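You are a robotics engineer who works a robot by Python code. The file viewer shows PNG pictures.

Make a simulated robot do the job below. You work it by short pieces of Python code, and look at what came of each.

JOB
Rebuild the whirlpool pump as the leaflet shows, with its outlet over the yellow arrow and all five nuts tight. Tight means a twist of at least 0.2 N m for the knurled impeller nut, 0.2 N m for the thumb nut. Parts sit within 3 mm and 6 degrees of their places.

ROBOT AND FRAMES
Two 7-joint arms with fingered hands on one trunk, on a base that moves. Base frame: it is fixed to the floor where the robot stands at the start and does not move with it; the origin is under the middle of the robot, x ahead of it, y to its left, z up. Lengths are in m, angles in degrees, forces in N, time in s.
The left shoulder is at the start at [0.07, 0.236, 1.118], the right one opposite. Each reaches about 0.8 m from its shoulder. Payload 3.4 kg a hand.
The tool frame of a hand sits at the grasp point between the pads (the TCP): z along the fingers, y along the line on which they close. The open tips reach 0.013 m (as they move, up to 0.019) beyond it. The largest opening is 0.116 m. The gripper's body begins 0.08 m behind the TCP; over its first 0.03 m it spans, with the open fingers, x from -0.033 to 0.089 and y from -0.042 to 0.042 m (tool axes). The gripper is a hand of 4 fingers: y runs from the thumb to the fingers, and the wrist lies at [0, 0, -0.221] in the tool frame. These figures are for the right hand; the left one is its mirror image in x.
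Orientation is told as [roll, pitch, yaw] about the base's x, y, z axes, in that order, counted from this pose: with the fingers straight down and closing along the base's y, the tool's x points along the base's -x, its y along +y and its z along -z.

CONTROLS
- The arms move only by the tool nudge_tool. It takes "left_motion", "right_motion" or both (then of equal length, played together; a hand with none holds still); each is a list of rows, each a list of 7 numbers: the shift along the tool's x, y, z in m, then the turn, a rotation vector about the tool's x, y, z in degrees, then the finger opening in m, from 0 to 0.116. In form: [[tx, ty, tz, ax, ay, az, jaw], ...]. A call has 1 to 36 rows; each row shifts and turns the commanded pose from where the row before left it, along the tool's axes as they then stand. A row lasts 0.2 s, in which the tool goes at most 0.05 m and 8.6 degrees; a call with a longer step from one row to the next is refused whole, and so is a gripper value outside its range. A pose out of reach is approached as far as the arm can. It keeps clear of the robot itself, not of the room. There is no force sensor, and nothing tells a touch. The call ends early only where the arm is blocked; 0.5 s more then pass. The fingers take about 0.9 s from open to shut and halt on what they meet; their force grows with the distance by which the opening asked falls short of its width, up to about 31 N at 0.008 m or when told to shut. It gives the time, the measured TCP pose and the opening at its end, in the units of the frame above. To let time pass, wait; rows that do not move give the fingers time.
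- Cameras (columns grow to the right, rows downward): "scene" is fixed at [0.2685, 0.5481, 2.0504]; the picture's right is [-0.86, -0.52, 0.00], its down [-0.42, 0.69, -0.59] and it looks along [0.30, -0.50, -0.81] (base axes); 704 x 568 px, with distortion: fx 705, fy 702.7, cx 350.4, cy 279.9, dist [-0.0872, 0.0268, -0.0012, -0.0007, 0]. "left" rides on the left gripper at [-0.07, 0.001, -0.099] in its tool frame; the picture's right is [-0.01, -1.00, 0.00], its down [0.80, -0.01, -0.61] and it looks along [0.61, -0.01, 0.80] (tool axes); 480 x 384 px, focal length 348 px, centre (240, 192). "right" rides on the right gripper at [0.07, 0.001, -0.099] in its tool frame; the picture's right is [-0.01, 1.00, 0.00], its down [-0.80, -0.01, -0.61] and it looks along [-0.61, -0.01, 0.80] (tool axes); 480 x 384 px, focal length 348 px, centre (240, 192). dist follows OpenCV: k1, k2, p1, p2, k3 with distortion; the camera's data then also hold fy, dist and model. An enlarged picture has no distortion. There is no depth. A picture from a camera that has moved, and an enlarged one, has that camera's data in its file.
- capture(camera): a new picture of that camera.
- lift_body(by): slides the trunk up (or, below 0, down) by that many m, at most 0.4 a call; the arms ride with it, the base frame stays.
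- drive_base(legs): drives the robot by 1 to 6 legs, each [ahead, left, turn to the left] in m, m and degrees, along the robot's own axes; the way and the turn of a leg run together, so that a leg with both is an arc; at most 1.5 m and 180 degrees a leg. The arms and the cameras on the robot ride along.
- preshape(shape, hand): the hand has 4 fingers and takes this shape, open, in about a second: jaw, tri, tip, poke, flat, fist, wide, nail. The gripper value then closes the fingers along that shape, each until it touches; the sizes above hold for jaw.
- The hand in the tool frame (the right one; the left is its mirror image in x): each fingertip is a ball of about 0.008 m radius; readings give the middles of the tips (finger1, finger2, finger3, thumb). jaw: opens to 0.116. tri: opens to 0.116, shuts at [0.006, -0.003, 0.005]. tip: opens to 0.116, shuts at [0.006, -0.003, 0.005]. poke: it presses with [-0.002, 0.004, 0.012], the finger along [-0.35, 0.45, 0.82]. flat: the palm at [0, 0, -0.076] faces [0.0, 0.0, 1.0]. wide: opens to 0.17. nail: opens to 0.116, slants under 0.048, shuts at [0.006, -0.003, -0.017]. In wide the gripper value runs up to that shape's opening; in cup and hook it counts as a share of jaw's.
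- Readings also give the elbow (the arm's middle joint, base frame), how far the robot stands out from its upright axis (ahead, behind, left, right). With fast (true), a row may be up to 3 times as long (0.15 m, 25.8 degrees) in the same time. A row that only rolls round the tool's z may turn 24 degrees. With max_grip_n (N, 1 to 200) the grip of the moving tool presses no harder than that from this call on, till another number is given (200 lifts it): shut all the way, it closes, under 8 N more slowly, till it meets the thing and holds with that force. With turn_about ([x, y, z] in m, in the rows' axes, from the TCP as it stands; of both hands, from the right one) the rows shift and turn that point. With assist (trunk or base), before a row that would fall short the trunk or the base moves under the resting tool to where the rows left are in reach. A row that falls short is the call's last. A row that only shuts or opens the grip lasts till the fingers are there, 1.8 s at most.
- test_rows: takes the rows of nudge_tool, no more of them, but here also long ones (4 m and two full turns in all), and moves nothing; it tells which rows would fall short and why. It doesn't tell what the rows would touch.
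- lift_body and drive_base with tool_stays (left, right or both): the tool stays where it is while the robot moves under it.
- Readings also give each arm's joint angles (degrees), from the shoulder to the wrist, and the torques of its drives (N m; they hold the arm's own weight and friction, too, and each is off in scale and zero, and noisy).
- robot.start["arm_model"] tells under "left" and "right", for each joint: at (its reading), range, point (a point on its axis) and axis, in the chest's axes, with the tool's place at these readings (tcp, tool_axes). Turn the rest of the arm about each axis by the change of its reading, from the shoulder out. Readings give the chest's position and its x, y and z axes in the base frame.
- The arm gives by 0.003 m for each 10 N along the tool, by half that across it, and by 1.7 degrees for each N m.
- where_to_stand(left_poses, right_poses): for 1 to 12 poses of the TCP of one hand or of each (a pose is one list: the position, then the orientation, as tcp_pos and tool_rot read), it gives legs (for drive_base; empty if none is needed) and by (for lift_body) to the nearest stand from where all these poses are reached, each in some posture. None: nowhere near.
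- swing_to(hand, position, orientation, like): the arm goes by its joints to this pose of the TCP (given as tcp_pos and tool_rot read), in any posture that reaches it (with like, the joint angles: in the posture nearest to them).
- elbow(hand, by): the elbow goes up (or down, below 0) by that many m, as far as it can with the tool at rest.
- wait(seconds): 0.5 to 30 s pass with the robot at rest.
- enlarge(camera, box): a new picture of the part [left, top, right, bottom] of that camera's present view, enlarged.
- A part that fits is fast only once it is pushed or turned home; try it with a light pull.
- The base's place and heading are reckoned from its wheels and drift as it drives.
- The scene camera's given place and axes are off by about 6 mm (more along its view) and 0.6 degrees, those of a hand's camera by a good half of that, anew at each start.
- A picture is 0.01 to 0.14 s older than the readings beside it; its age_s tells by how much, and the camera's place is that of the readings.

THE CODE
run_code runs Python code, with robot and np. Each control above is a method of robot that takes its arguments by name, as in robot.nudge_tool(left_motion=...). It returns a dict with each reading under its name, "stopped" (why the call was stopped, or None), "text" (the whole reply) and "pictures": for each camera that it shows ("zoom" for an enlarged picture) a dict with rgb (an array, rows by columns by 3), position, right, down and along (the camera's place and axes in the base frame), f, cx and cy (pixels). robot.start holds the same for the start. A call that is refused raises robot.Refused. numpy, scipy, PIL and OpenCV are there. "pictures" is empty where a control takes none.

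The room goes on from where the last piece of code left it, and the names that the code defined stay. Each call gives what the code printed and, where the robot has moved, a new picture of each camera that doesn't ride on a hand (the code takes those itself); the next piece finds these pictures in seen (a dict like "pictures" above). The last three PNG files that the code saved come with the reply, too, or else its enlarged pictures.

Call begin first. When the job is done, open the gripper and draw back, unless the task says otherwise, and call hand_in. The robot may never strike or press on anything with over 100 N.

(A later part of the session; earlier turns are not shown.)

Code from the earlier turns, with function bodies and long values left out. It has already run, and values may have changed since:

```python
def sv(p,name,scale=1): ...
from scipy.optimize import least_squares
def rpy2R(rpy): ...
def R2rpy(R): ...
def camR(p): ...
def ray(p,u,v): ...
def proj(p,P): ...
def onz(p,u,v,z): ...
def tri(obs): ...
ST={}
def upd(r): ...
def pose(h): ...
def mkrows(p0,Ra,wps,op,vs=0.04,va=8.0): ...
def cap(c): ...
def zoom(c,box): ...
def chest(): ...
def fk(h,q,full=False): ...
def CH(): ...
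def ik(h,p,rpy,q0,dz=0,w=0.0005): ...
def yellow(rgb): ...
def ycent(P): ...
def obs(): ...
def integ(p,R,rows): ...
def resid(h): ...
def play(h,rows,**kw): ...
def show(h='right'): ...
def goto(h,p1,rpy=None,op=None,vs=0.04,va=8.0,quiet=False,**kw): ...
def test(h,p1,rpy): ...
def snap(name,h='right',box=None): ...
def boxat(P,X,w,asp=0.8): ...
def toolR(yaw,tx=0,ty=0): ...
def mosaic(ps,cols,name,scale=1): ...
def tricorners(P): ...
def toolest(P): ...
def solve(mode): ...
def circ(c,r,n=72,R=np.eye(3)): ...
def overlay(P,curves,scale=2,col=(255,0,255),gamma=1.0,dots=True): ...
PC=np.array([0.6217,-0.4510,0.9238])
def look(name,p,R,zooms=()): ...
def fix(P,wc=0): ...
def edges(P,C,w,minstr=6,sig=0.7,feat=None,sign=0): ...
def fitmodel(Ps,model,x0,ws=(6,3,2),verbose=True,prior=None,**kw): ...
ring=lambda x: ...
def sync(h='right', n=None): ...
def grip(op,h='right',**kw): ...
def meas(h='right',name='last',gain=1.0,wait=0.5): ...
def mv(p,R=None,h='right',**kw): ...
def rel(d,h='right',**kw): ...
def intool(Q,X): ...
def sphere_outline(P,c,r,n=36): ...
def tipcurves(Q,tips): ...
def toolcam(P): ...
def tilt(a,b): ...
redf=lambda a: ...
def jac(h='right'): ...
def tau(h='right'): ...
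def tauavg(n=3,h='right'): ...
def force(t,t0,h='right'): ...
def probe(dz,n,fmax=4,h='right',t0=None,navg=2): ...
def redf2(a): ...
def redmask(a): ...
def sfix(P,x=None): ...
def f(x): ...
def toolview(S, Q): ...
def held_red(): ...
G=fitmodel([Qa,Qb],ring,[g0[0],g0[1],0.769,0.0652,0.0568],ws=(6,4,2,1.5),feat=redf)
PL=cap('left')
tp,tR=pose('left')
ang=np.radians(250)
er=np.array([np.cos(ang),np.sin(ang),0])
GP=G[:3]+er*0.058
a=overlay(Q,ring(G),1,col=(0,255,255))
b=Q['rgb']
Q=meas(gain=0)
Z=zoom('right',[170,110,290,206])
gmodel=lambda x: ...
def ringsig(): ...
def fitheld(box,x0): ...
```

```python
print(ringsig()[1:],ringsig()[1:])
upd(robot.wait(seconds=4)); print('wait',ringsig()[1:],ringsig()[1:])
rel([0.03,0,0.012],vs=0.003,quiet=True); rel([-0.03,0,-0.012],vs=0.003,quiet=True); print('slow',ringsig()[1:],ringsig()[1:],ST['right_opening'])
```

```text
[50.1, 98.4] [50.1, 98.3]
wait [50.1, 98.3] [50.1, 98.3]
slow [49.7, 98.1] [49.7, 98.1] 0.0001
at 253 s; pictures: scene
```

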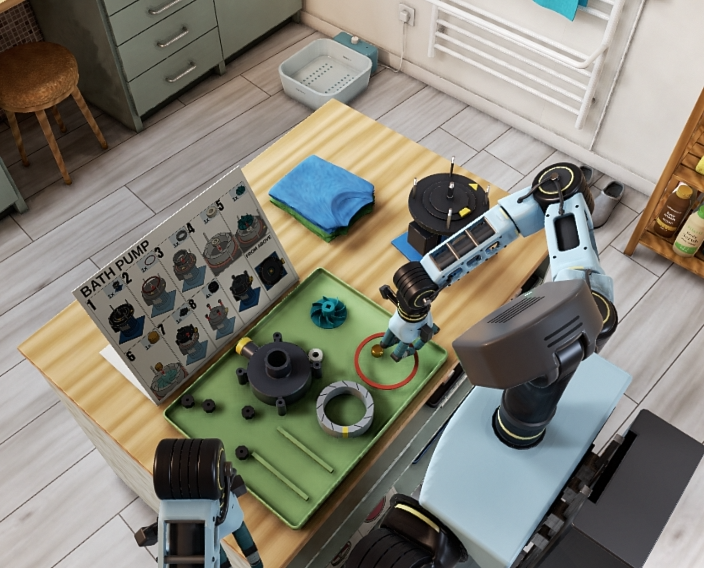

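```python
gc=np.array([0.0,-0.058,0])
def ringto(c,yaw,z,**kw):
    R=rpy2R([0,0,yaw]); p=np.array([c[0],c[1],0])-R@gc; p[2]=z
    mv(p,R,quiet=True,**kw); s=ringsig()[1:]; print(c,yaw,s,ST['right_opening']); return s
ok=ringto([0.58,-0.10],160,0.815,vs=0.008)[0]>40
if ok: ok=ringto([0.595,0.03],125,0.815,vs=0.01,va=3)[0]>40
if ok: ok=ringto([0.605,0.14],95,0.81,vs=0.01,va=3)[0]>38
if ok: ok=ringto([0.625,0.170],85,0.785,vs=0.008,va=3)[0]>38
Q=meas(); sv(Q,'a.png',1.5); SZ=sfix(zoom('scene',[240,400,350,510])); sv(SZ,'b.png')
```

```text
[0.58, -0.1] 160 [69.1, 97.9] 0.0001
[0.595, 0.03] 125 [48.4, 98.5] 0.0001
[0.605, 0.14] 95 [46.7, 97.0] 0.0001
[0.625, 0.17] 85 [49.3, 97.4] 0.0001
  actual [0.5683 0.1761 0.7834] [-0.08  0.24 85.13] off [ 2.5 -0.   0.3] [-0.53 -0.05  0.01]
at 264 s; pictures: scene, a.png, b.png
```

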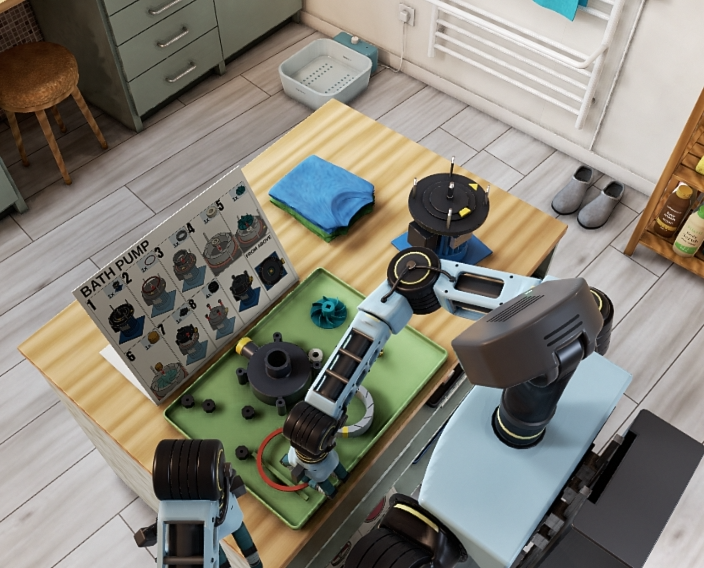

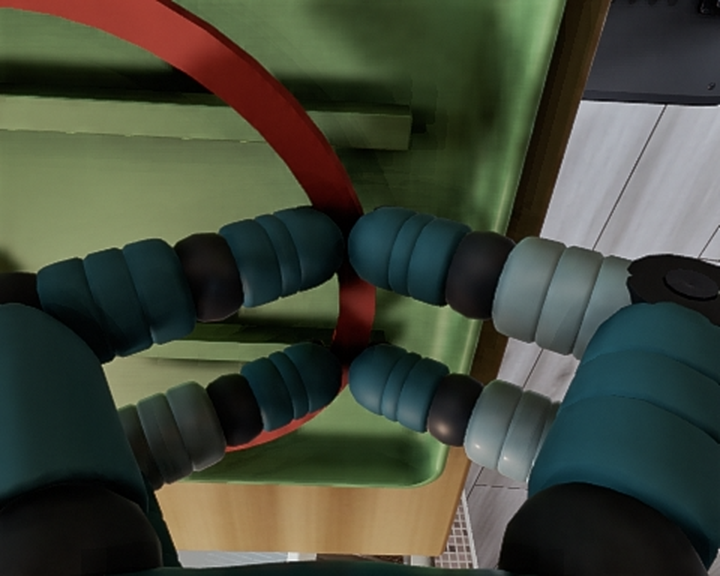

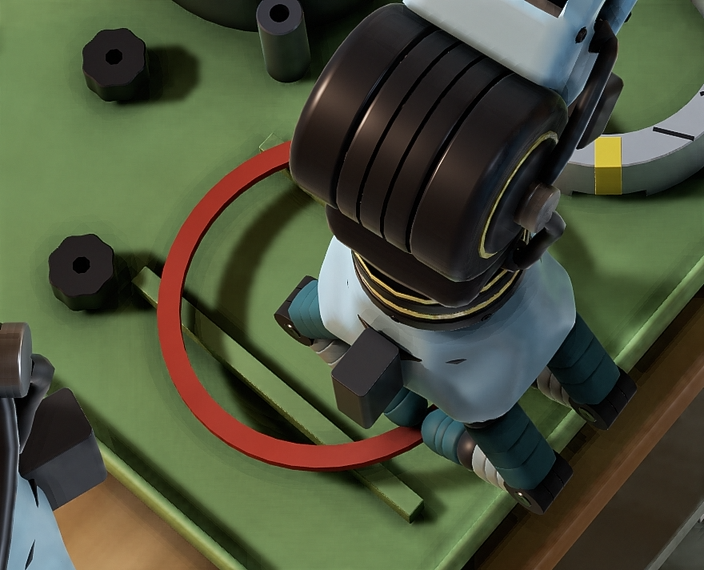

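```python
R=rpy2R([0,0,85]); p=np.array([0.625,0.170,0])-R@gc; p[2]=0.7675
mv(p,R,vs=0.004); grip(0.02); rel([0,0,0.06],vs=0.015)
grip(0.116); r=upd(robot.preshape(shape='wide',hand='right')); grip(0.145)
mv([0.625,0.170,0.815],[0,0,82],vs=0.02); Q=meas()
G=fitmodel([Q],lambda x:ring([x[0],x[1],x[2],0.0657,0.057]),[0.625,0.17,0.778],ws=(6,4,2,1.5),feat=redf)
sv({'rgb':overlay(Q,ring([*G,0.0657,0.057]),2,col=(0,255,255))},'a.png')
print([intool(Q,onz(Q,u,v,0.776)).round(4) for u,v in [(240,60)]])
```

```text
right cmd [0.5647 0.1751 0.7672] [ 0.1 -0.5 85. ] res [ 2.4 -0.5 -1.2] [-0.4  0.2 -0.4] op 0.0001 q [75.5, -3.3, -106.4, 88.8, -104.6, 74.5, 93.5] tau [10.5, -2.01, 5.18, 0.5, -0.04, -0.07, -0.05]
op 0.0195 tips [[0.019, 0.0177, -0.0173], [-0.0189, 0.0177, -0.0161], [-0.0187, -0.0184, -0.0166], [0.0174, -0.0181, -0.0183]]
right cmd [0.5647 0.1751 0.8272] [ 0.1 -0.5 85. ] res [ 1.9 -0.4 -0.2] [-0.3  0.2 -0.3] op 0.0201 q [82.0, -1.8, -101.4, 94.5, -98.9, 79.4, 95.2] tau [11.5, -1.37, 5.99, 0.12, 0.05, 0.12, -0.03]
op 0.1159 tips [[0.0195, 0.0663, 0.0057], [-0.0189, 0.066, 0.0048], [-0.019, -0.0671, 0.0052], [0.0191, -0.0665, 0.0055]]
op 0.1452 tips [[0.0185, 0.081, -0.0047], [-0.0187, 0.0814, -0.0047], [-0.0191, -0.0811, -0.0033], [0.0188, -0.0812, -0.0053]]
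right cmd [0.6225 0.17   0.8147] [ 0.1 -0.5 82. ] res [ 2.7  0.3 -0.2] [-0.3  0.3  0. ] op 0.144 q [80.6, -3.7, -100.9, 80.7, -97.5, 78.1, 85.9] tau [12.79, -0.95, 5.22, 0.5, -0.12, -0.06, 0.05]
  actual [0.6254 0.1705 0.8146] [ 0.26 -0.37 82.04] off [ 2.9  0.5 -0.1] [-0.13  0.16  0.05]
fit [0.6254 0.1679 0.778 ] n 105 med 0.25
[array([0.031 , 0.0043, 0.0384])]
at 273 s; pictures: scene, a.png
```

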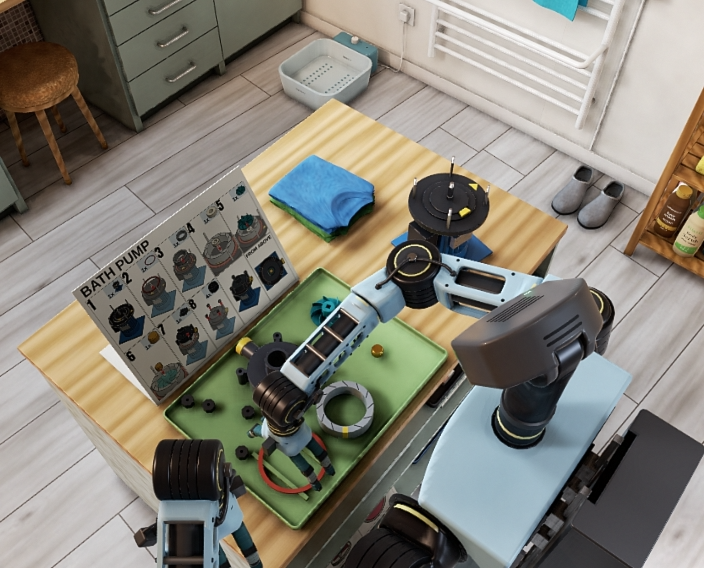

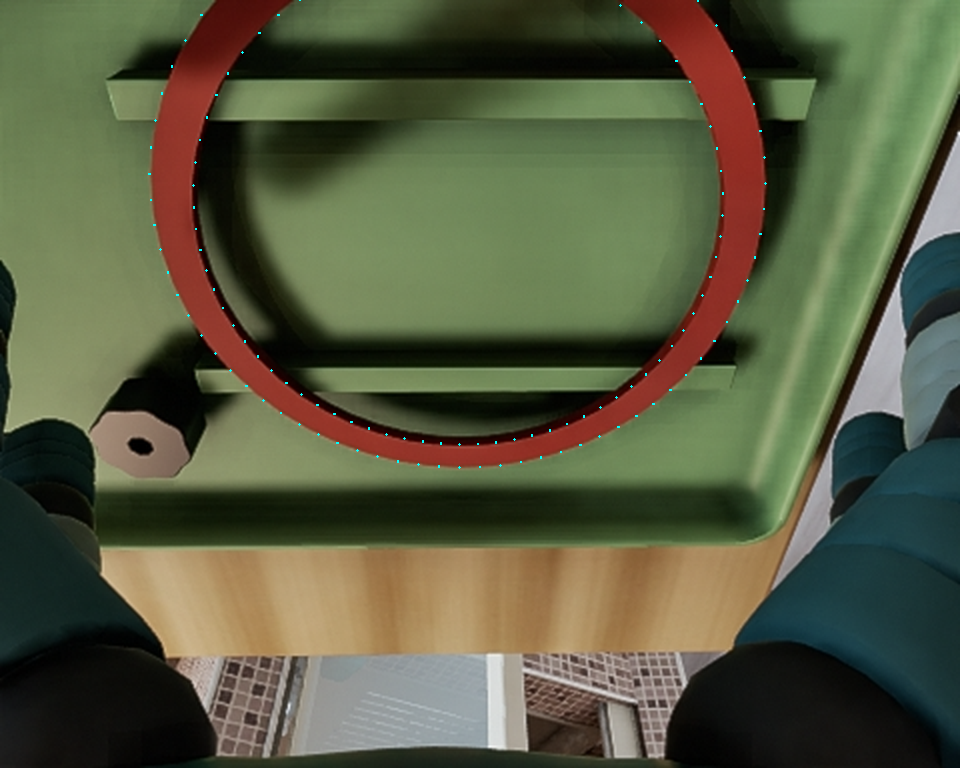

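```python
mv([0.6253,0.1690,0.785],[0,0,82],vs=0.01); Q=meas(gain=0.5)
mv([0.6253,0.1690,0.7768],[0,0,82],vs=0.005); Q=meas(gain=0.3)
grip(0.133); show()
grip(0.112,max_grip_n=8); show(); Q=meas(gain=0); a=Q['rgb']
def gfit(x0=[0,0,0,0,0]):
    P=cap('right'); P=dict(P,h='right'); x=fitmodel([toolcam(P)],gmodel,x0,ws=(5,3,1.5),feat=redf,verbose=False); print('ring in hand mm',(x[:3]*1e3).round(2),'tilt',np.degrees(x[3:]).round(2),'op',ST['right_opening']); return x
GH=gfit()
rel([0,0,0.012],vs=0.004,quiet=True); GH=gfit(GH)
for i in range(3):
    rel([0.0,0.02,0.03],vs=0.015,quiet=True); rel([0,-0.02,-0.03],vs=0.015,quiet=True); GH=gfit(GH)
Q=meas(gain=0); mosaic([a,Q],2,'a.png',1.5)
```

```text
right cmd [0.6224 0.1685 0.7851] [-0.1 -0.1 81.9] res [ 0.9 -0.2  0.4] [-0.2  0.4  0.2] op 0.144 q [77.9, -4.5, -103.6, 78.6, -99.7, 75.6, 85.7] tau [11.5, -1.59, 4.98, 0.38, -0.12, -0.06, 0.06]
  actual [0.6238 0.168  0.7852] [ 0.04  0.11 82.1 ] off [ 2.2 -0.1 -0. ] [-0.18  0.19  0.1 ]
right cmd [0.6231 0.1691 0.7768] [-0.2 -0.2 81.9] res [ 2.1 -0.1 -0.1] [-0.2  0.4  0.2] op 0.144 q [77.0, -4.9, -104.2, 77.3, -100.2, 74.8, 85.1] tau [11.87, -1.16, 5.31, 0.69, -0.13, -0.05, 0.02]
  actual [0.6253 0.169  0.7766] [ 0.04  0.18 82.06] off [ 2.2 -0.1 -0.1] [-0.23  0.21  0.12]
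op 0.1318 tips [[0.0195, 0.0743, -0.0004], [-0.0195, 0.0739, 0.0003], [-0.0196, -0.0739, -0.0002], [0.019, -0.0742, 0.0]]
right cmd [0.6231 0.1691 0.7768] [-0.2 -0.2 81.9] res [ 2.1 -0.2 -0. ] [-0.3  0.3  0.2] op 0.1318 q [77.1, -4.9, -104.2, 77.3, -100.2, 74.8, 85.1] tau [12.01, -1.67, 5.03, 0.38, -0.06, 0.01, 0.03]
op 0.1287 tips [[0.0186, 0.07, 0.0016], [-0.019, 0.0689, 0.0024], [-0.0191, -0.0694, 0.0025], [0.0193, -0.0703, 0.0013]]
right cmd [0.6231 0.1691 0.7768] [-0.2 -0.2 81.9] res [ 3.3 -0.3  1.2] [-0.3  0.3  0.3] op 0.1287 q [77.1, -4.9, -104.1, 77.4, -100.2, 74.8, 85.1] tau [11.03, -1.23, 4.51, 0.44, 0.17, 0.05, 0.07]
  actual [0.626  0.1686 0.7781] [ 0.03  0.12 82.13] off [ 2.2 -0.1 -0.1] [-0.23  0.21  0.12]
ring in hand mm [0.54 0.18 0.07] tilt [-0.12 -0.53] op 0.1286
ring in hand mm [0.54 0.3  0.72] tilt [-0.04 -0.95] op 0.1286
ring in hand mm [0.53 0.3  0.85] tilt [-0.05 -1.  ] op 0.1287
ring in hand mm [0.41 0.39 0.89] tilt [-0.01 -1.07] op 0.1287
ring in hand mm [0.38 0.3  1.17] tilt [ 0.17 -0.66] op 0.1279
  actual [0.6264 0.1679 0.7897] [-0.01  0.1  82.04] off [ 2.2 -0.1 -0.1] [-0.23  0.21  0.12]
at 287 s; pictures: scene, a.png
```

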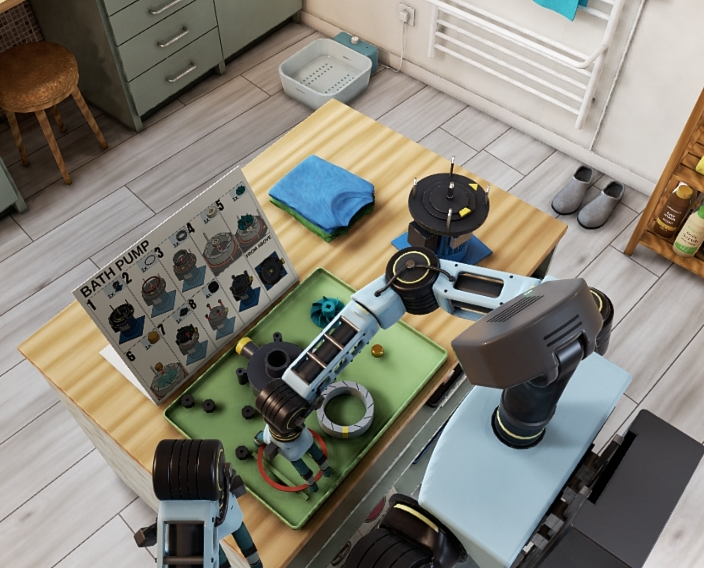

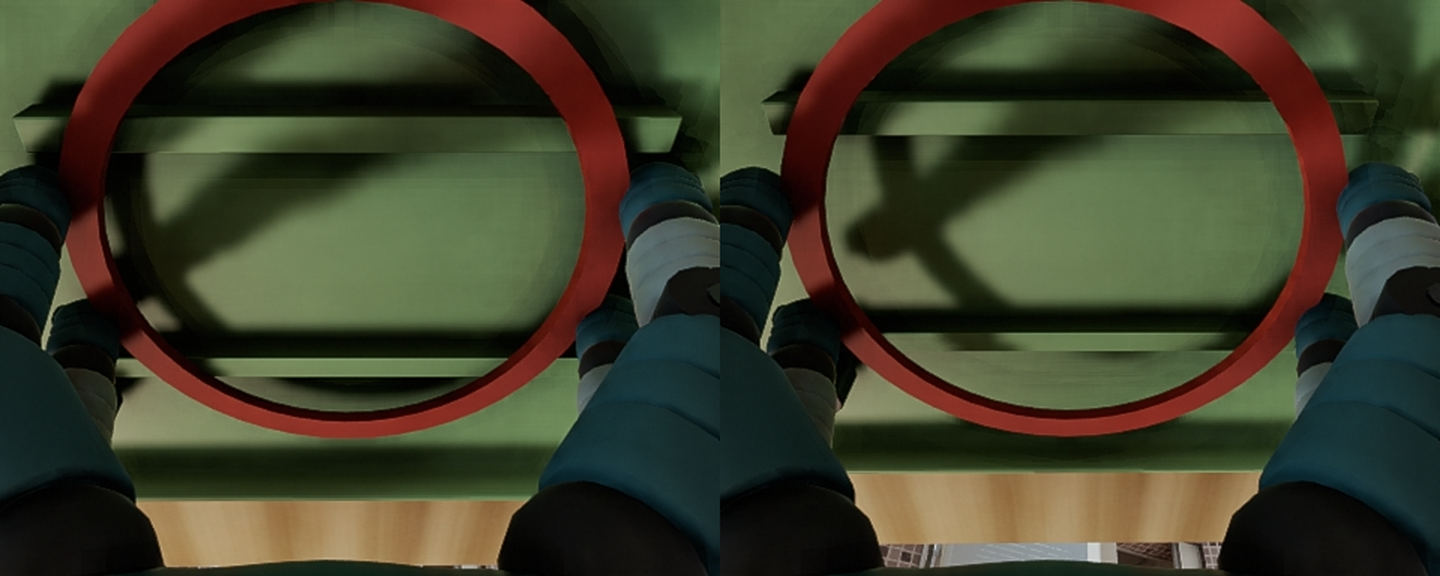

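```python
mv([0.6253,0.1690,0.779],[0,0,82],vs=0.004); grip(0.145); rel([0,0,0.04],vs=0.015); Q=meas(gain=0.5)
G=fitmodel([Q],lambda x:ring([x[0],x[1],x[2],0.0657,0.057]),[0.625,0.169,0.778],ws=(6,4,2,1.5),feat=redf)
grip(0.116); r=upd(robot.preshape(shape='jaw',hand='right')); grip(0.026)
R=rpy2R([0,0,82]); gc=np.array([0,-0.0583,0]); p=np.array([G[0],G[1],0])-R@gc
mv([p[0],p[1],0.80],R,vs=0.02); Q=meas(gain=0.5); a=Q['rgb']
mv([p[0],p[1],0.784],R,vs=0.006); Q=meas(gain=0.4); print(ST['right_fingertips'])
print(intool(Q,G))
probe(0.001,9,fmax=2.5,navg=3); Q=meas(gain=0); mosaic([a,Q],2,'a.png',1.5); print(ST['right_fingertips'])
```

```text
right cmd [0.6231 0.1691 0.7791] [-0.2 -0.3 81.9] res [ 2.3 -0.6 -1. ] [-0.3  0.3  0.2] op 0.1254 q [77.2, -4.8, -103.9, 77.5, -100.2, 75.1, 85.1] tau [11.69, -1.83, 4.83, 0.07, -0.12, -0.09, 0.01]
op 0.1451 tips [[0.0189, 0.08, -0.0043], [-0.0191, 0.0796, -0.0038], [-0.0188, -0.0797, -0.0038], [0.0179, -0.0801, -0.0055]]
right cmd [0.6231 0.1691 0.8191] [-0.2 -0.3 81.9] res [ 1.3 -1.3 -1.1] [-0.3  0.3  0.2] op 0.1456 q [81.0, -3.3, -100.7, 81.8, -97.7, 78.8, 86.6] tau [12.64, -0.72, 5.59, 0.59, -0.05, 0.07, 0.05]
  actual [0.6244 0.1671 0.8182] [ 0.07  0.13 82.11] off [ 1.7 -1.  -0.5] [-0.29  0.25  0.18]
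fit [0.6253 0.1673 0.778 ] n 109 med 0.27
op 0.115 tips [[0.0181, 0.0657, 0.0047], [-0.0195, 0.0654, 0.0046], [-0.0187, -0.0657, 0.0058], [0.0177, -0.0659, 0.0038]]
op 0.0249 tips [[0.0187, 0.0203, 0.005], [-0.0188, 0.02, 0.0038], [-0.0186, -0.0202, 0.0035], [0.0181, -0.0204, 0.0046]]
right cmd [0.5658 0.1764 0.8005] [-0.2 -0.3 81.8] res [ 2.9 -2.1  0.4] [-0.6  0.2  0.3] op 0.0252 q [79.4, -2.7, -103.7, 92.1, -101.5, 77.5, 97.3] tau [10.63, -0.6, 5.46, 0.5, 0.0, -0.01, 0.01]
  actual [0.5682 0.1736 0.8014] [ 0.04  0.22 82.09] off [ 2.1 -1.9  0.2] [-0.39  0.28  0.23]
right cmd [0.5654 0.1773 0.7838] [-0.2 -0.4 81.8] res [ 2.1 -2.1  0.5] [-0.3  0.1 -0.3] op 0.0252 q [77.8, -3.2, -105.3, 90.8, -103.2, 75.8, 97.8] tau [10.62, -0.82, 5.08, 0.93, -0.1, -0.04, 0.04]
  actual [0.5672 0.1752 0.7837] [-0.23 -0.11 81.5 ] off [ 1.9 -2.   0.1] [-0.36  0.19  0.02]
[[0.0187, 0.0217, 0.0052], [-0.0186, 0.0207, 0.0055], [-0.0192, -0.0197, 0.0053], [0.018, -0.0211, 0.005]]
[-0.0007 -0.0586  0.006 ]
z_nom 0.7829 dev [-1.2  0.3  0.6] F [-0.1 -0.2  0.4] fz 0.2 t7 -0.03 op 0.0252
z_nom 0.7819 dev [ 0.1 -0.3 -0.2] F [ 0.  -0.1  0.5] fz 0.4 t7 -0.02 op 0.0252
z_nom 0.7809 dev [-0.9  0.9  0. ] F [ 0.  -0.1  0.5] fz 0.4 t7 -0.02 op 0.0252
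z_nom 0.7799 dev [-1.3  0.8  0.2] F [0.7 0.1 1. ] fz 1.3 t7 -0.04 op 0.0251
z_nom 0.7789 dev [-1.1 -0.4  0.9] F [ 1.9 -0.1  2. ] fz 2.5 t7 -0.02 op 0.0255
  actual [0.5662 0.1749 0.7796] [-0.11 -0.15 81.52] off [ 1.9 -2.   0.1] [-0.36  0.19  0.02]
[[0.0196, 0.0208, 0.0037], [-0.0189, 0.0206, 0.0049], [-0.0192, -0.0197, 0.0053], [0.018, -0.0211, 0.005]]
at 308 s; pictures: scene, a.png
```

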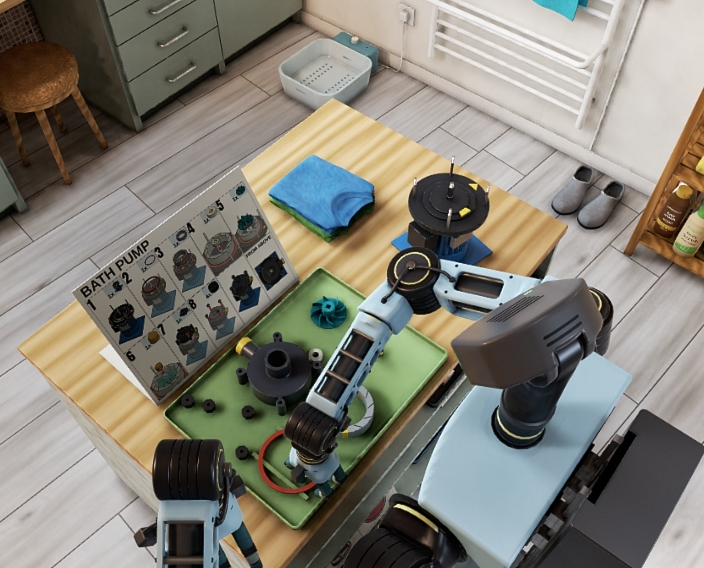

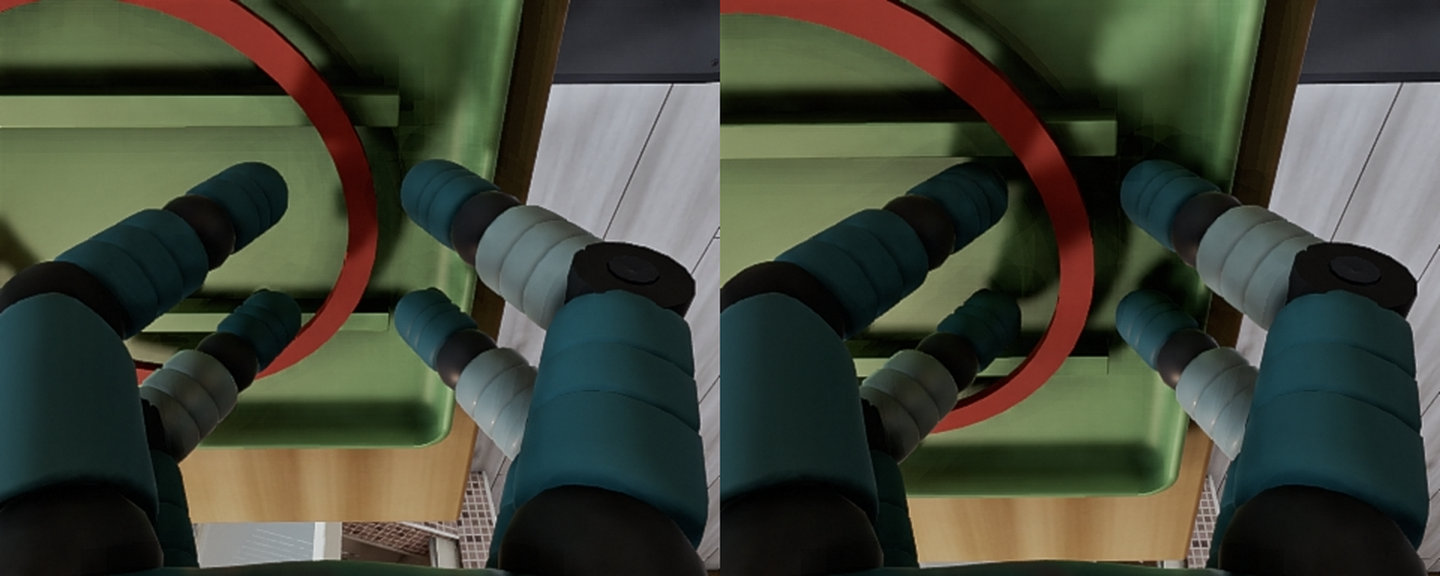

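```python
rel([0,0,0.0016],quiet=True); grip(0.016); grip(0.0,max_grip_n=6); Q=meas(gain=0); a=Q['rgb']; show(); print(ringsig())
rel([0,0,0.012],vs=0.004,quiet=True); print(ringsig(),ST['right_opening'])
for i in range(3):
    rel([0.0,0.02,0.03],vs=0.015,quiet=True); rel([0,-0.02,-0.03],vs=0.015,quiet=True); print(ringsig(),ST['right_opening'])
print(ST['right_fingertips'])
GH=fitheld([240,410,350,510],[0,-0.058,0.003,0,0])
```

```text
op 0.0145 tips [[0.0193, 0.0127, 0.0029], [-0.0187, 0.0122, 0.0045], [-0.0189, -0.0127, 0.0029], [0.0193, -0.0141, 0.0043]]
op 0.0056 tips [[0.0193, 0.0106, 0.0038], [-0.0185, 0.0098, 0.0044], [-0.0194, -0.0099, 0.0041], [0.0185, -0.0099, 0.0038]]
  actual [0.5663 0.1752 0.7799] [-0.21 -0.15 81.54] off [ 1.9 -2.   0.1] [-0.36  0.19  0.02]
right cmd [0.5654 0.1773 0.7804] [-0.2 -0.4 81.8] res [ 1.1 -2.2 -0.4] [-0.3  0.1 -0.3] op 0.0056 q [77.3, -3.4, -105.7, 90.4, -103.6, 75.4, 97.7] tau [11.26, -1.44, 5.39, 0.64, -0.05, 0.01, 0.04]
[6.2, 34.8, 80.9]
[5.5, 34.2, 80.8] 0.0056
[5.4, 34.1, 80.6] 0.0056
[5.1, 33.9, 80.6] 0.0056
[4.9, 33.8, 80.7] 0.0056
[[0.0193, 0.0106, 0.0038], [-0.0188, 0.0085, 0.0048], [-0.0194, -0.0099, 0.0041], [0.0185, -0.0099, 0.0038]]
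  actual [0.5666 0.1754 0.7925] [-0.22 -0.13 81.51] off [ 1.9 -2.   0.1] [-0.36  0.19  0.02]
fit [-0.0016 -0.0588  0.003   0.0414 -0.0241] n 220 med 0.32
tilt [ 2.3709 -1.3831]
at 319 s; pictures: scene, a.png, b.png
```

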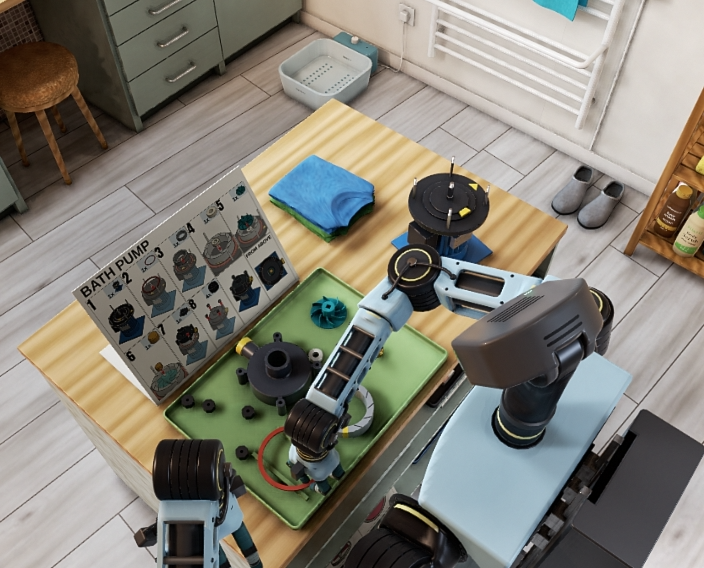

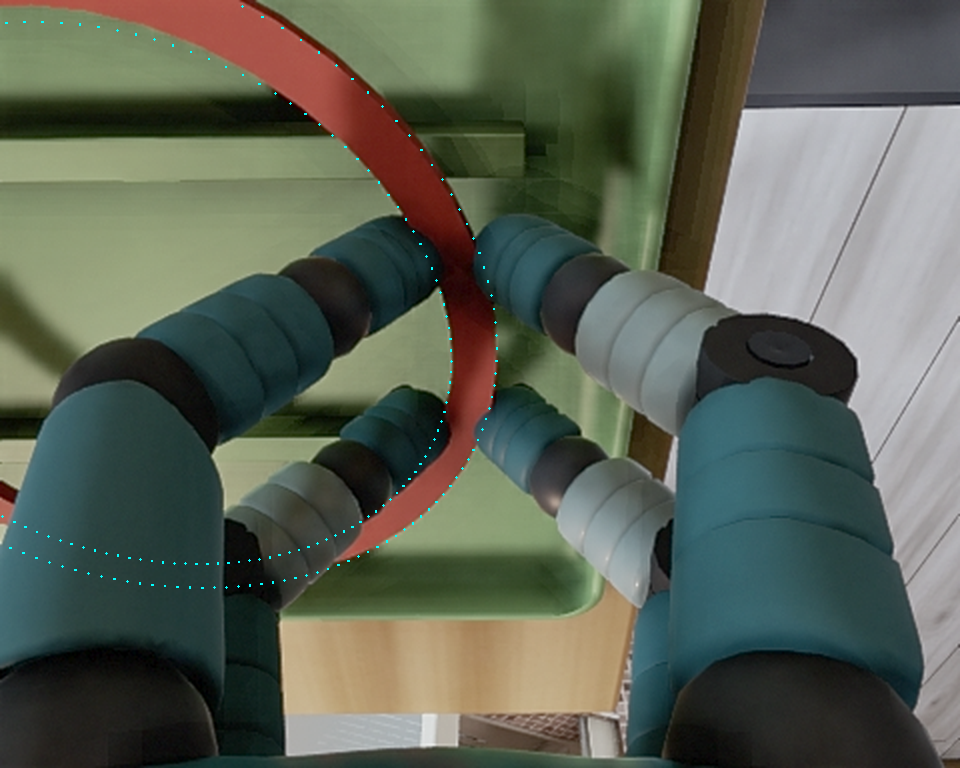

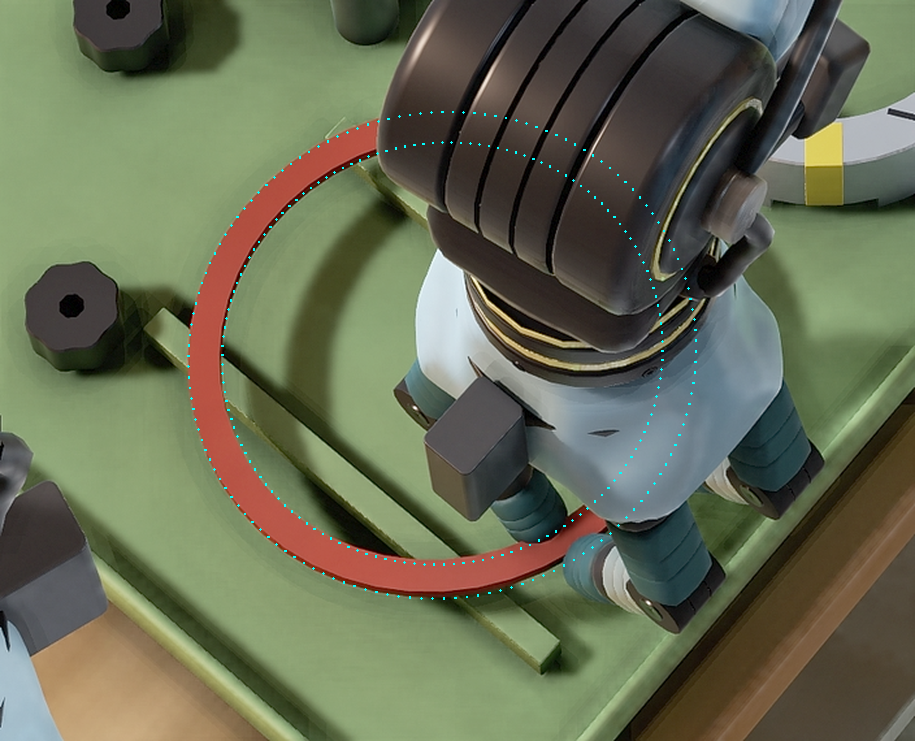

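```python
def ringto(c,yaw,z,**kw):
    R=rpy2R([0,0,yaw]); p=np.array([c[0],c[1],0])-R@gc; p[2]=z
    mv(p,R,quiet=True,**kw); s=ringsig(); print(c,yaw,s,ST['right_opening']); return ST['right_opening']>0.0035
ok=ringto([0.60,0.14],82,0.84,vs=0.015)
if ok: ok=ringto([0.60,-0.12],158,0.84,vs=0.015,va=4.5)
if ok: ok=ringto([0.60,-0.16],158,1.01,vs=0.015)
if ok: ok=ringto(PC[:2],158,1.01,vs=0.015)
Q=meas(); SZ=sfix(zoom('scene',[390,140,510,236]))
sv(Q,'a.png',2); sv(SZ,'b.png',1.5)
```

```text
[0.6, 0.14] 82 [5.0, 34.6, 81.4] 0.0056
[0.6, -0.12] 158 [3.0, 111.1, 78.5] 0.0058
[0.6, -0.16] 158 [2.7, 33.3, 78.9] 0.0059
[ 0.6217 -0.451 ] 158 [4.2, 33.5, 81.6] 0.0056
  actual [ 0.5975 -0.5037  1.0134] [  0.     0.09 157.83] off [-0.4 -0.6  3.5] [-0.4   0.1  -0.15]
at 334 s; pictures: scene, a.png, b.png
```

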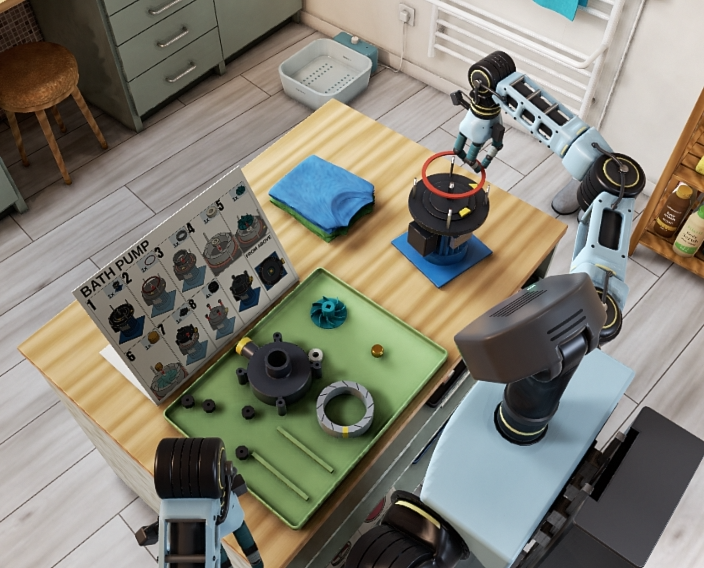

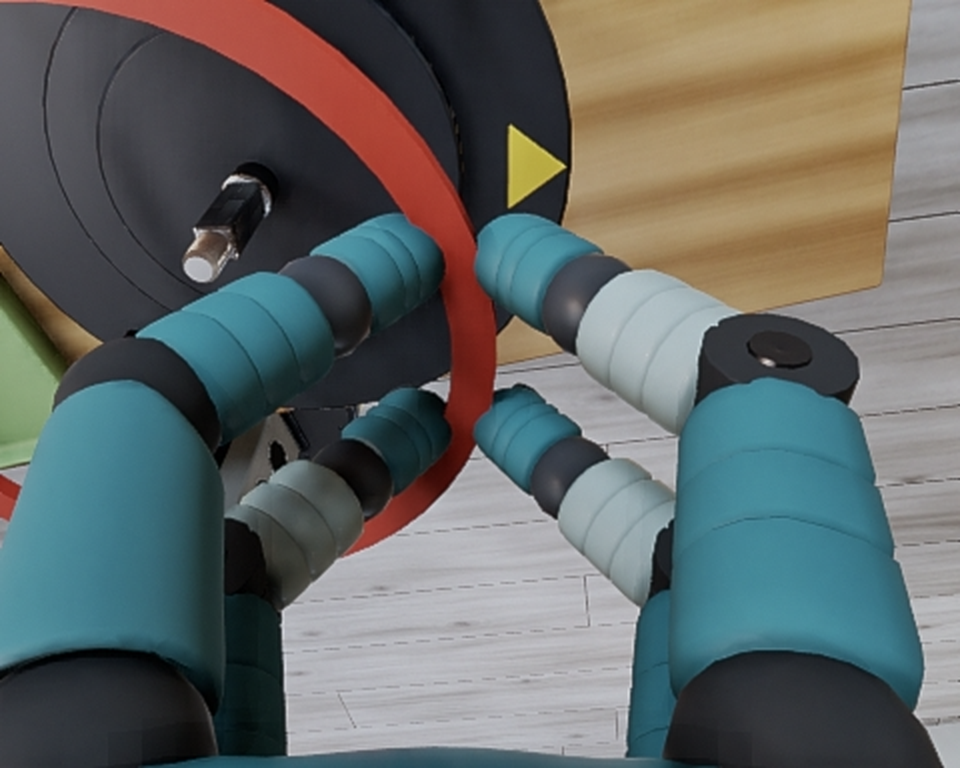

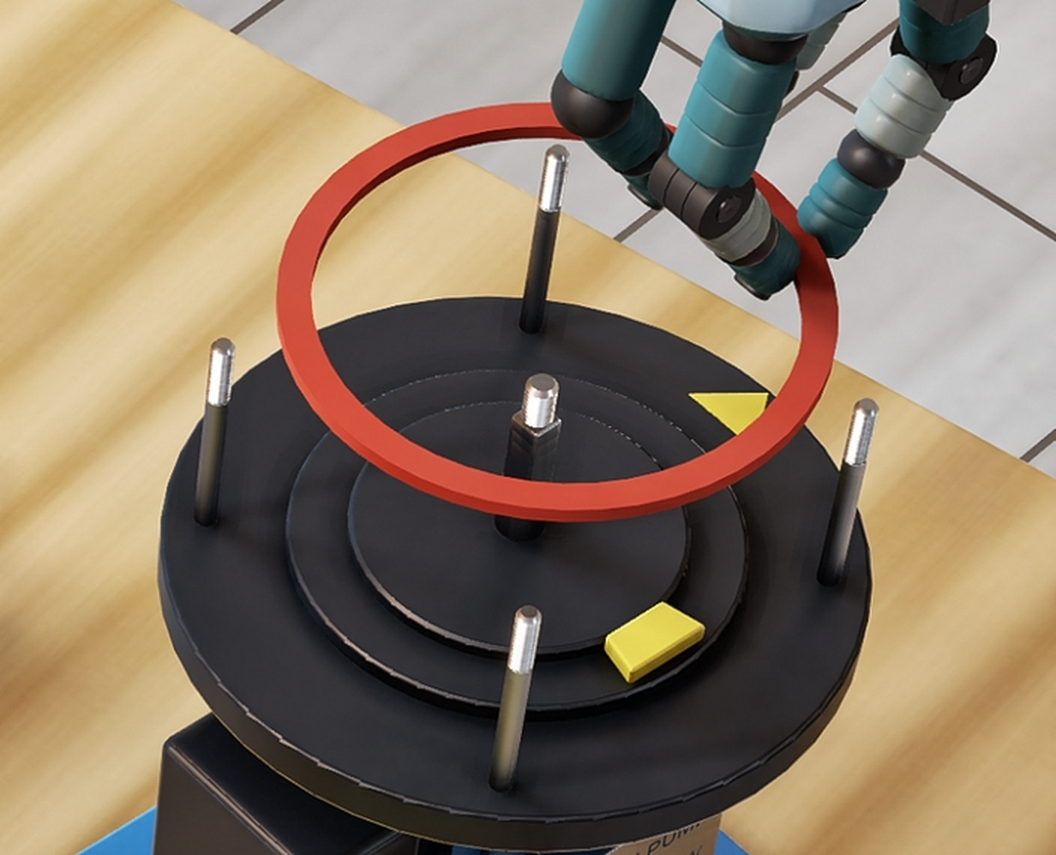

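```python
def fitm(Ps,model,x0,ws=(6,3,2),verbose=True,prior=None,feats=None,**kw):
    x=np.array(x0,float)
    for w in ws:
        E=[]
        for pi,P in enumerate(Ps):
            k=dict(kw)
            if feats is not None: k['feat']=feats[pi]
            for ci,C in enumerate(model(x,P)):
                e=edges(P,C,w*max(1,P['f']/1000),**k)
                if e: E.append((pi,ci,np.array([q[0] for q in e]),np.array([q[1] for q in e]),np.array([q[2] for q in e])))
        def f(x):
            Ms=[model(x,P) for P in Ps]; o=[np.sum((proj(Ps[pi],Ms[pi][ci][idx])-uv)*nr,1)/max(1,Ps[pi]['f']/1000)**0.5 for pi,ci,idx,uv,nr in E]
            if prior is not None: o.append(prior(x))
            return np.concatenate(o)
        s=least_squares(f,x,loss='cauchy',f_scale=0.7,x_scale=1e-3); x=s.x
    if verbose: print('fit',x.round(5),'n',len(s.fun),'med',np.median(np.abs(s.fun)).round(2))
    return x
def silh(c,r,th,R,cam,inner=False,n=144,down=None):
    C=circ(c,r,n,R); nr=(C-c)/r*(-1 if inner else 1); face=np.sum(nr*(cam-C),1)>0
    dn=down*th; return C+face[:,None]*dn
def gsil(x,P,down=1):
    R=tilt(x[3],x[4]); d=R[:,2]*down; th=x[5] if len(x)>5 else 0.0035
    return [silh(np.array(x[:3]),0.0657,th,R,P['position'],False,down=d),silh(np.array(x[:3]),0.057,th,R,P['position'],True,down=d)]
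# local refinement of the scene camera on the pump's own edges
pumpc=lambda: [circ([0.6219,-0.4512,0.9287],0.0556,144),circ([0.6219,-0.4512,0.9309],0.0414,144)]
TQ,TS=toolcam(Q),toolview(SZ,Q)
xs=fitm([TS],gsil,[0,-0.0583,0.003,0,0,0.0035],ws=(4,2,1.5),feat=redf,prior=lambda x:np.array([(x[2]-0.003)/0.001]))
GH=fitm([TQ,TS],gsil,[0,-0.0583,0.003,0,0,0.0035],ws=(5,3,1.5),feat=redf); print(np.degrees(GH[3:5]))
sv({'rgb':overlay(TQ,gsil(GH,TQ),2,col=(0,255,255),gamma=0.7)},'a.png')
a=overlay(TS,gsil(GH,TS),1,col=(0,255,255),gamma=0.7); sv({'rgb':overlay(dict(SZ,rgb=a),pumpc(),1.7)},'b.png')
```

```text
fit [-0.0045 -0.0655 -0.0054 -0.0264 -0.002   0.0032] n 242 med 0.17
fit [ 0.0013 -0.059   0.0032 -0.0336  0.0051  0.0034] n 307 med 0.28
[-1.9221  0.2942]
at 334 s; pictures: a.png, b.png
```

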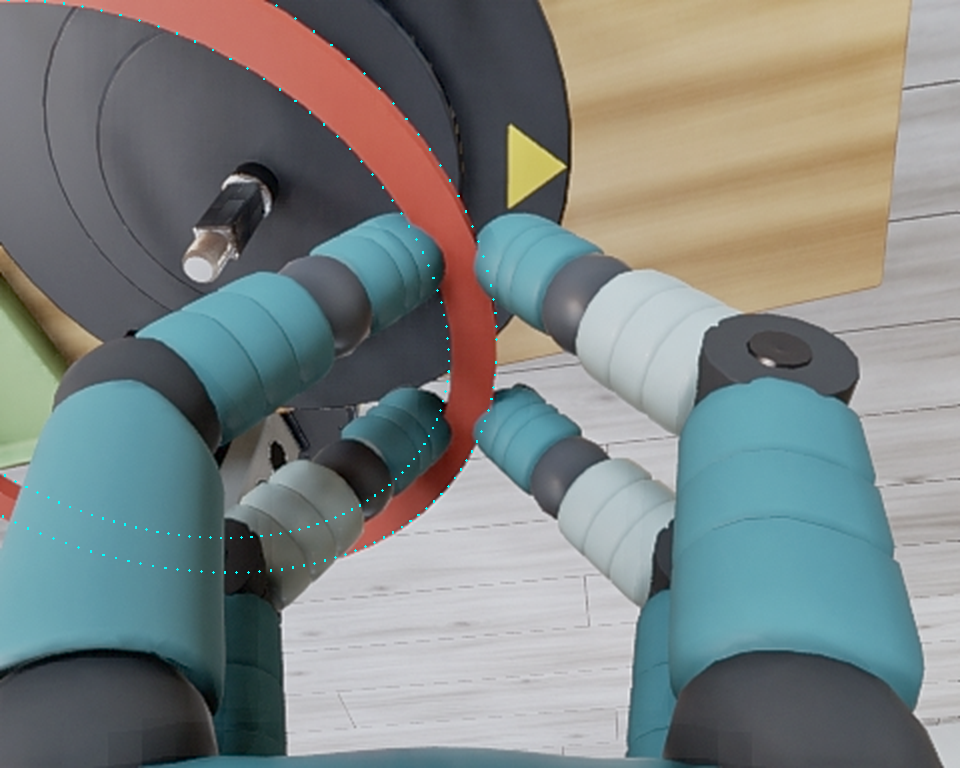

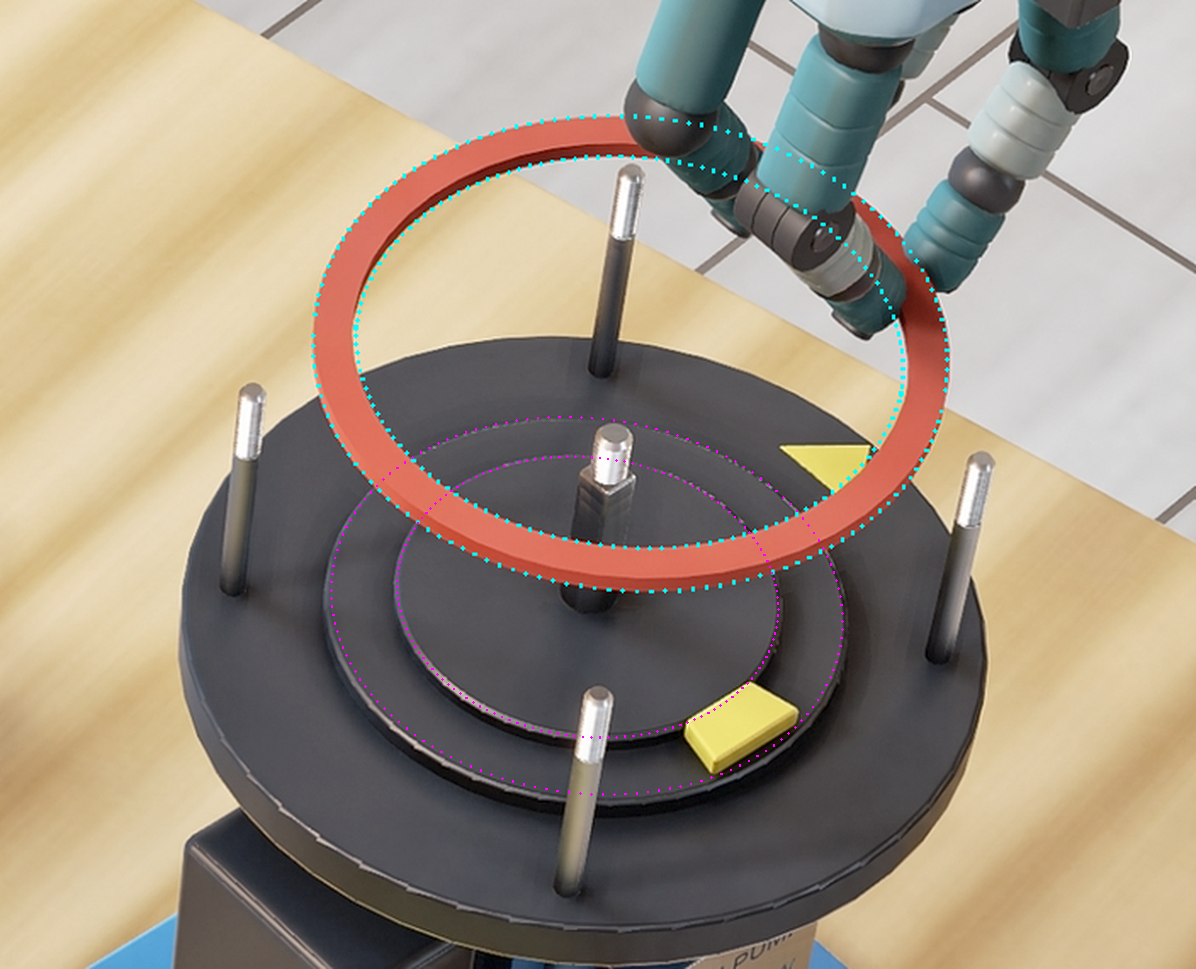

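```python
PC=np.array([0.6218,-0.4512,0.9238])
Rg=toolR(158,-2.5,0)
def place_pose(R,ctool,target,ztcp):
    p=np.array([target[0],target[1],0.])-R@ctool; p[2]=ztcp; return p
mv(place_pose(Rg,GH[:3],PC,1.0),Rg,vs=0.01,va=3); Q=meas(gain=0.6)
mv(place_pose(Rg,GH[:3],PC,0.948),Rg,vs=0.008); Q=meas(gain=0.6)
def ringcheck():
    global GH
    Q=meas(gain=0.3); SZ=sfix(zoom('scene',[390,150,510,246])); TQ,TS=toolcam(Q),toolview(SZ,Q)
    GH=fitm([TQ,TS],gsil,GH,ws=(4,2,1.5),feat=redf); c=Q['ep']+Q['eR']@GH[:3]; print('ring centre',c,'err',((c-PC)*1e3).round(1),'tilt in tool',np.degrees(GH[3:5]))
    sv({'rgb':overlay(Q,pumpc(),2,gamma=0.6)},'a.png'); sv({'rgb':overlay(TS,gsil(GH,TS),1.7,col=(0,255,255),gamma=0.7)},'b.png')
    return Q,SZ,c
Q,SZ,c=ringcheck()
```

```text
right cmd [ 0.599  -0.5046  0.9965] [  2.1  -0.1 158.2] res [ 0.6 -0.7  4.1] [-0.4  0.2 -0.3] op 0.0056 q [106.4, 76.2, -98.9, 69.9, -91.2, 98.3, -82.7] tau [9.88, -2.78, 5.37, -0.13, -0.05, 0.05, -0.02]
  actual [ 0.5988 -0.506   1.001 ] [  2.42  -0.09 157.77] off [-0.3 -1.1  4.1] [-0.34  0.14 -0.29]
right cmd [ 0.5988 -0.5042  0.9439] [  2.1   0.  158.3] res [-0.1 -0.2  5.4] [-0.2  0.2 -0.6] op 0.0056 q [100.2, 77.5, -100.4, 71.6, -90.2, 90.6, -81.9] tau [9.27, -2.53, 5.37, -0.7, -0.07, -0.06, 0.02]
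  actual [ 0.5993 -0.5046  0.9495] [  2.39  -0.16 157.75] off [ 0.2 -0.7  5. ] [-0.24  0.2  -0.43]
  actual [ 0.5993 -0.5046  0.9495] [  2.39  -0.16 157.76] off [ 0.3 -0.6  5.1] [-0.22  0.21 -0.46]
fit [ 0.0009 -0.0587  0.0037 -0.0384  0.0047  0.0035] n 299 med 0.34
ring centre [ 0.6223 -0.4508  0.9433] err [ 0.5  0.4 19.5] tilt in tool [-2.2011  0.2723]
at 339 s; pictures: scene, a.png, b.png
```

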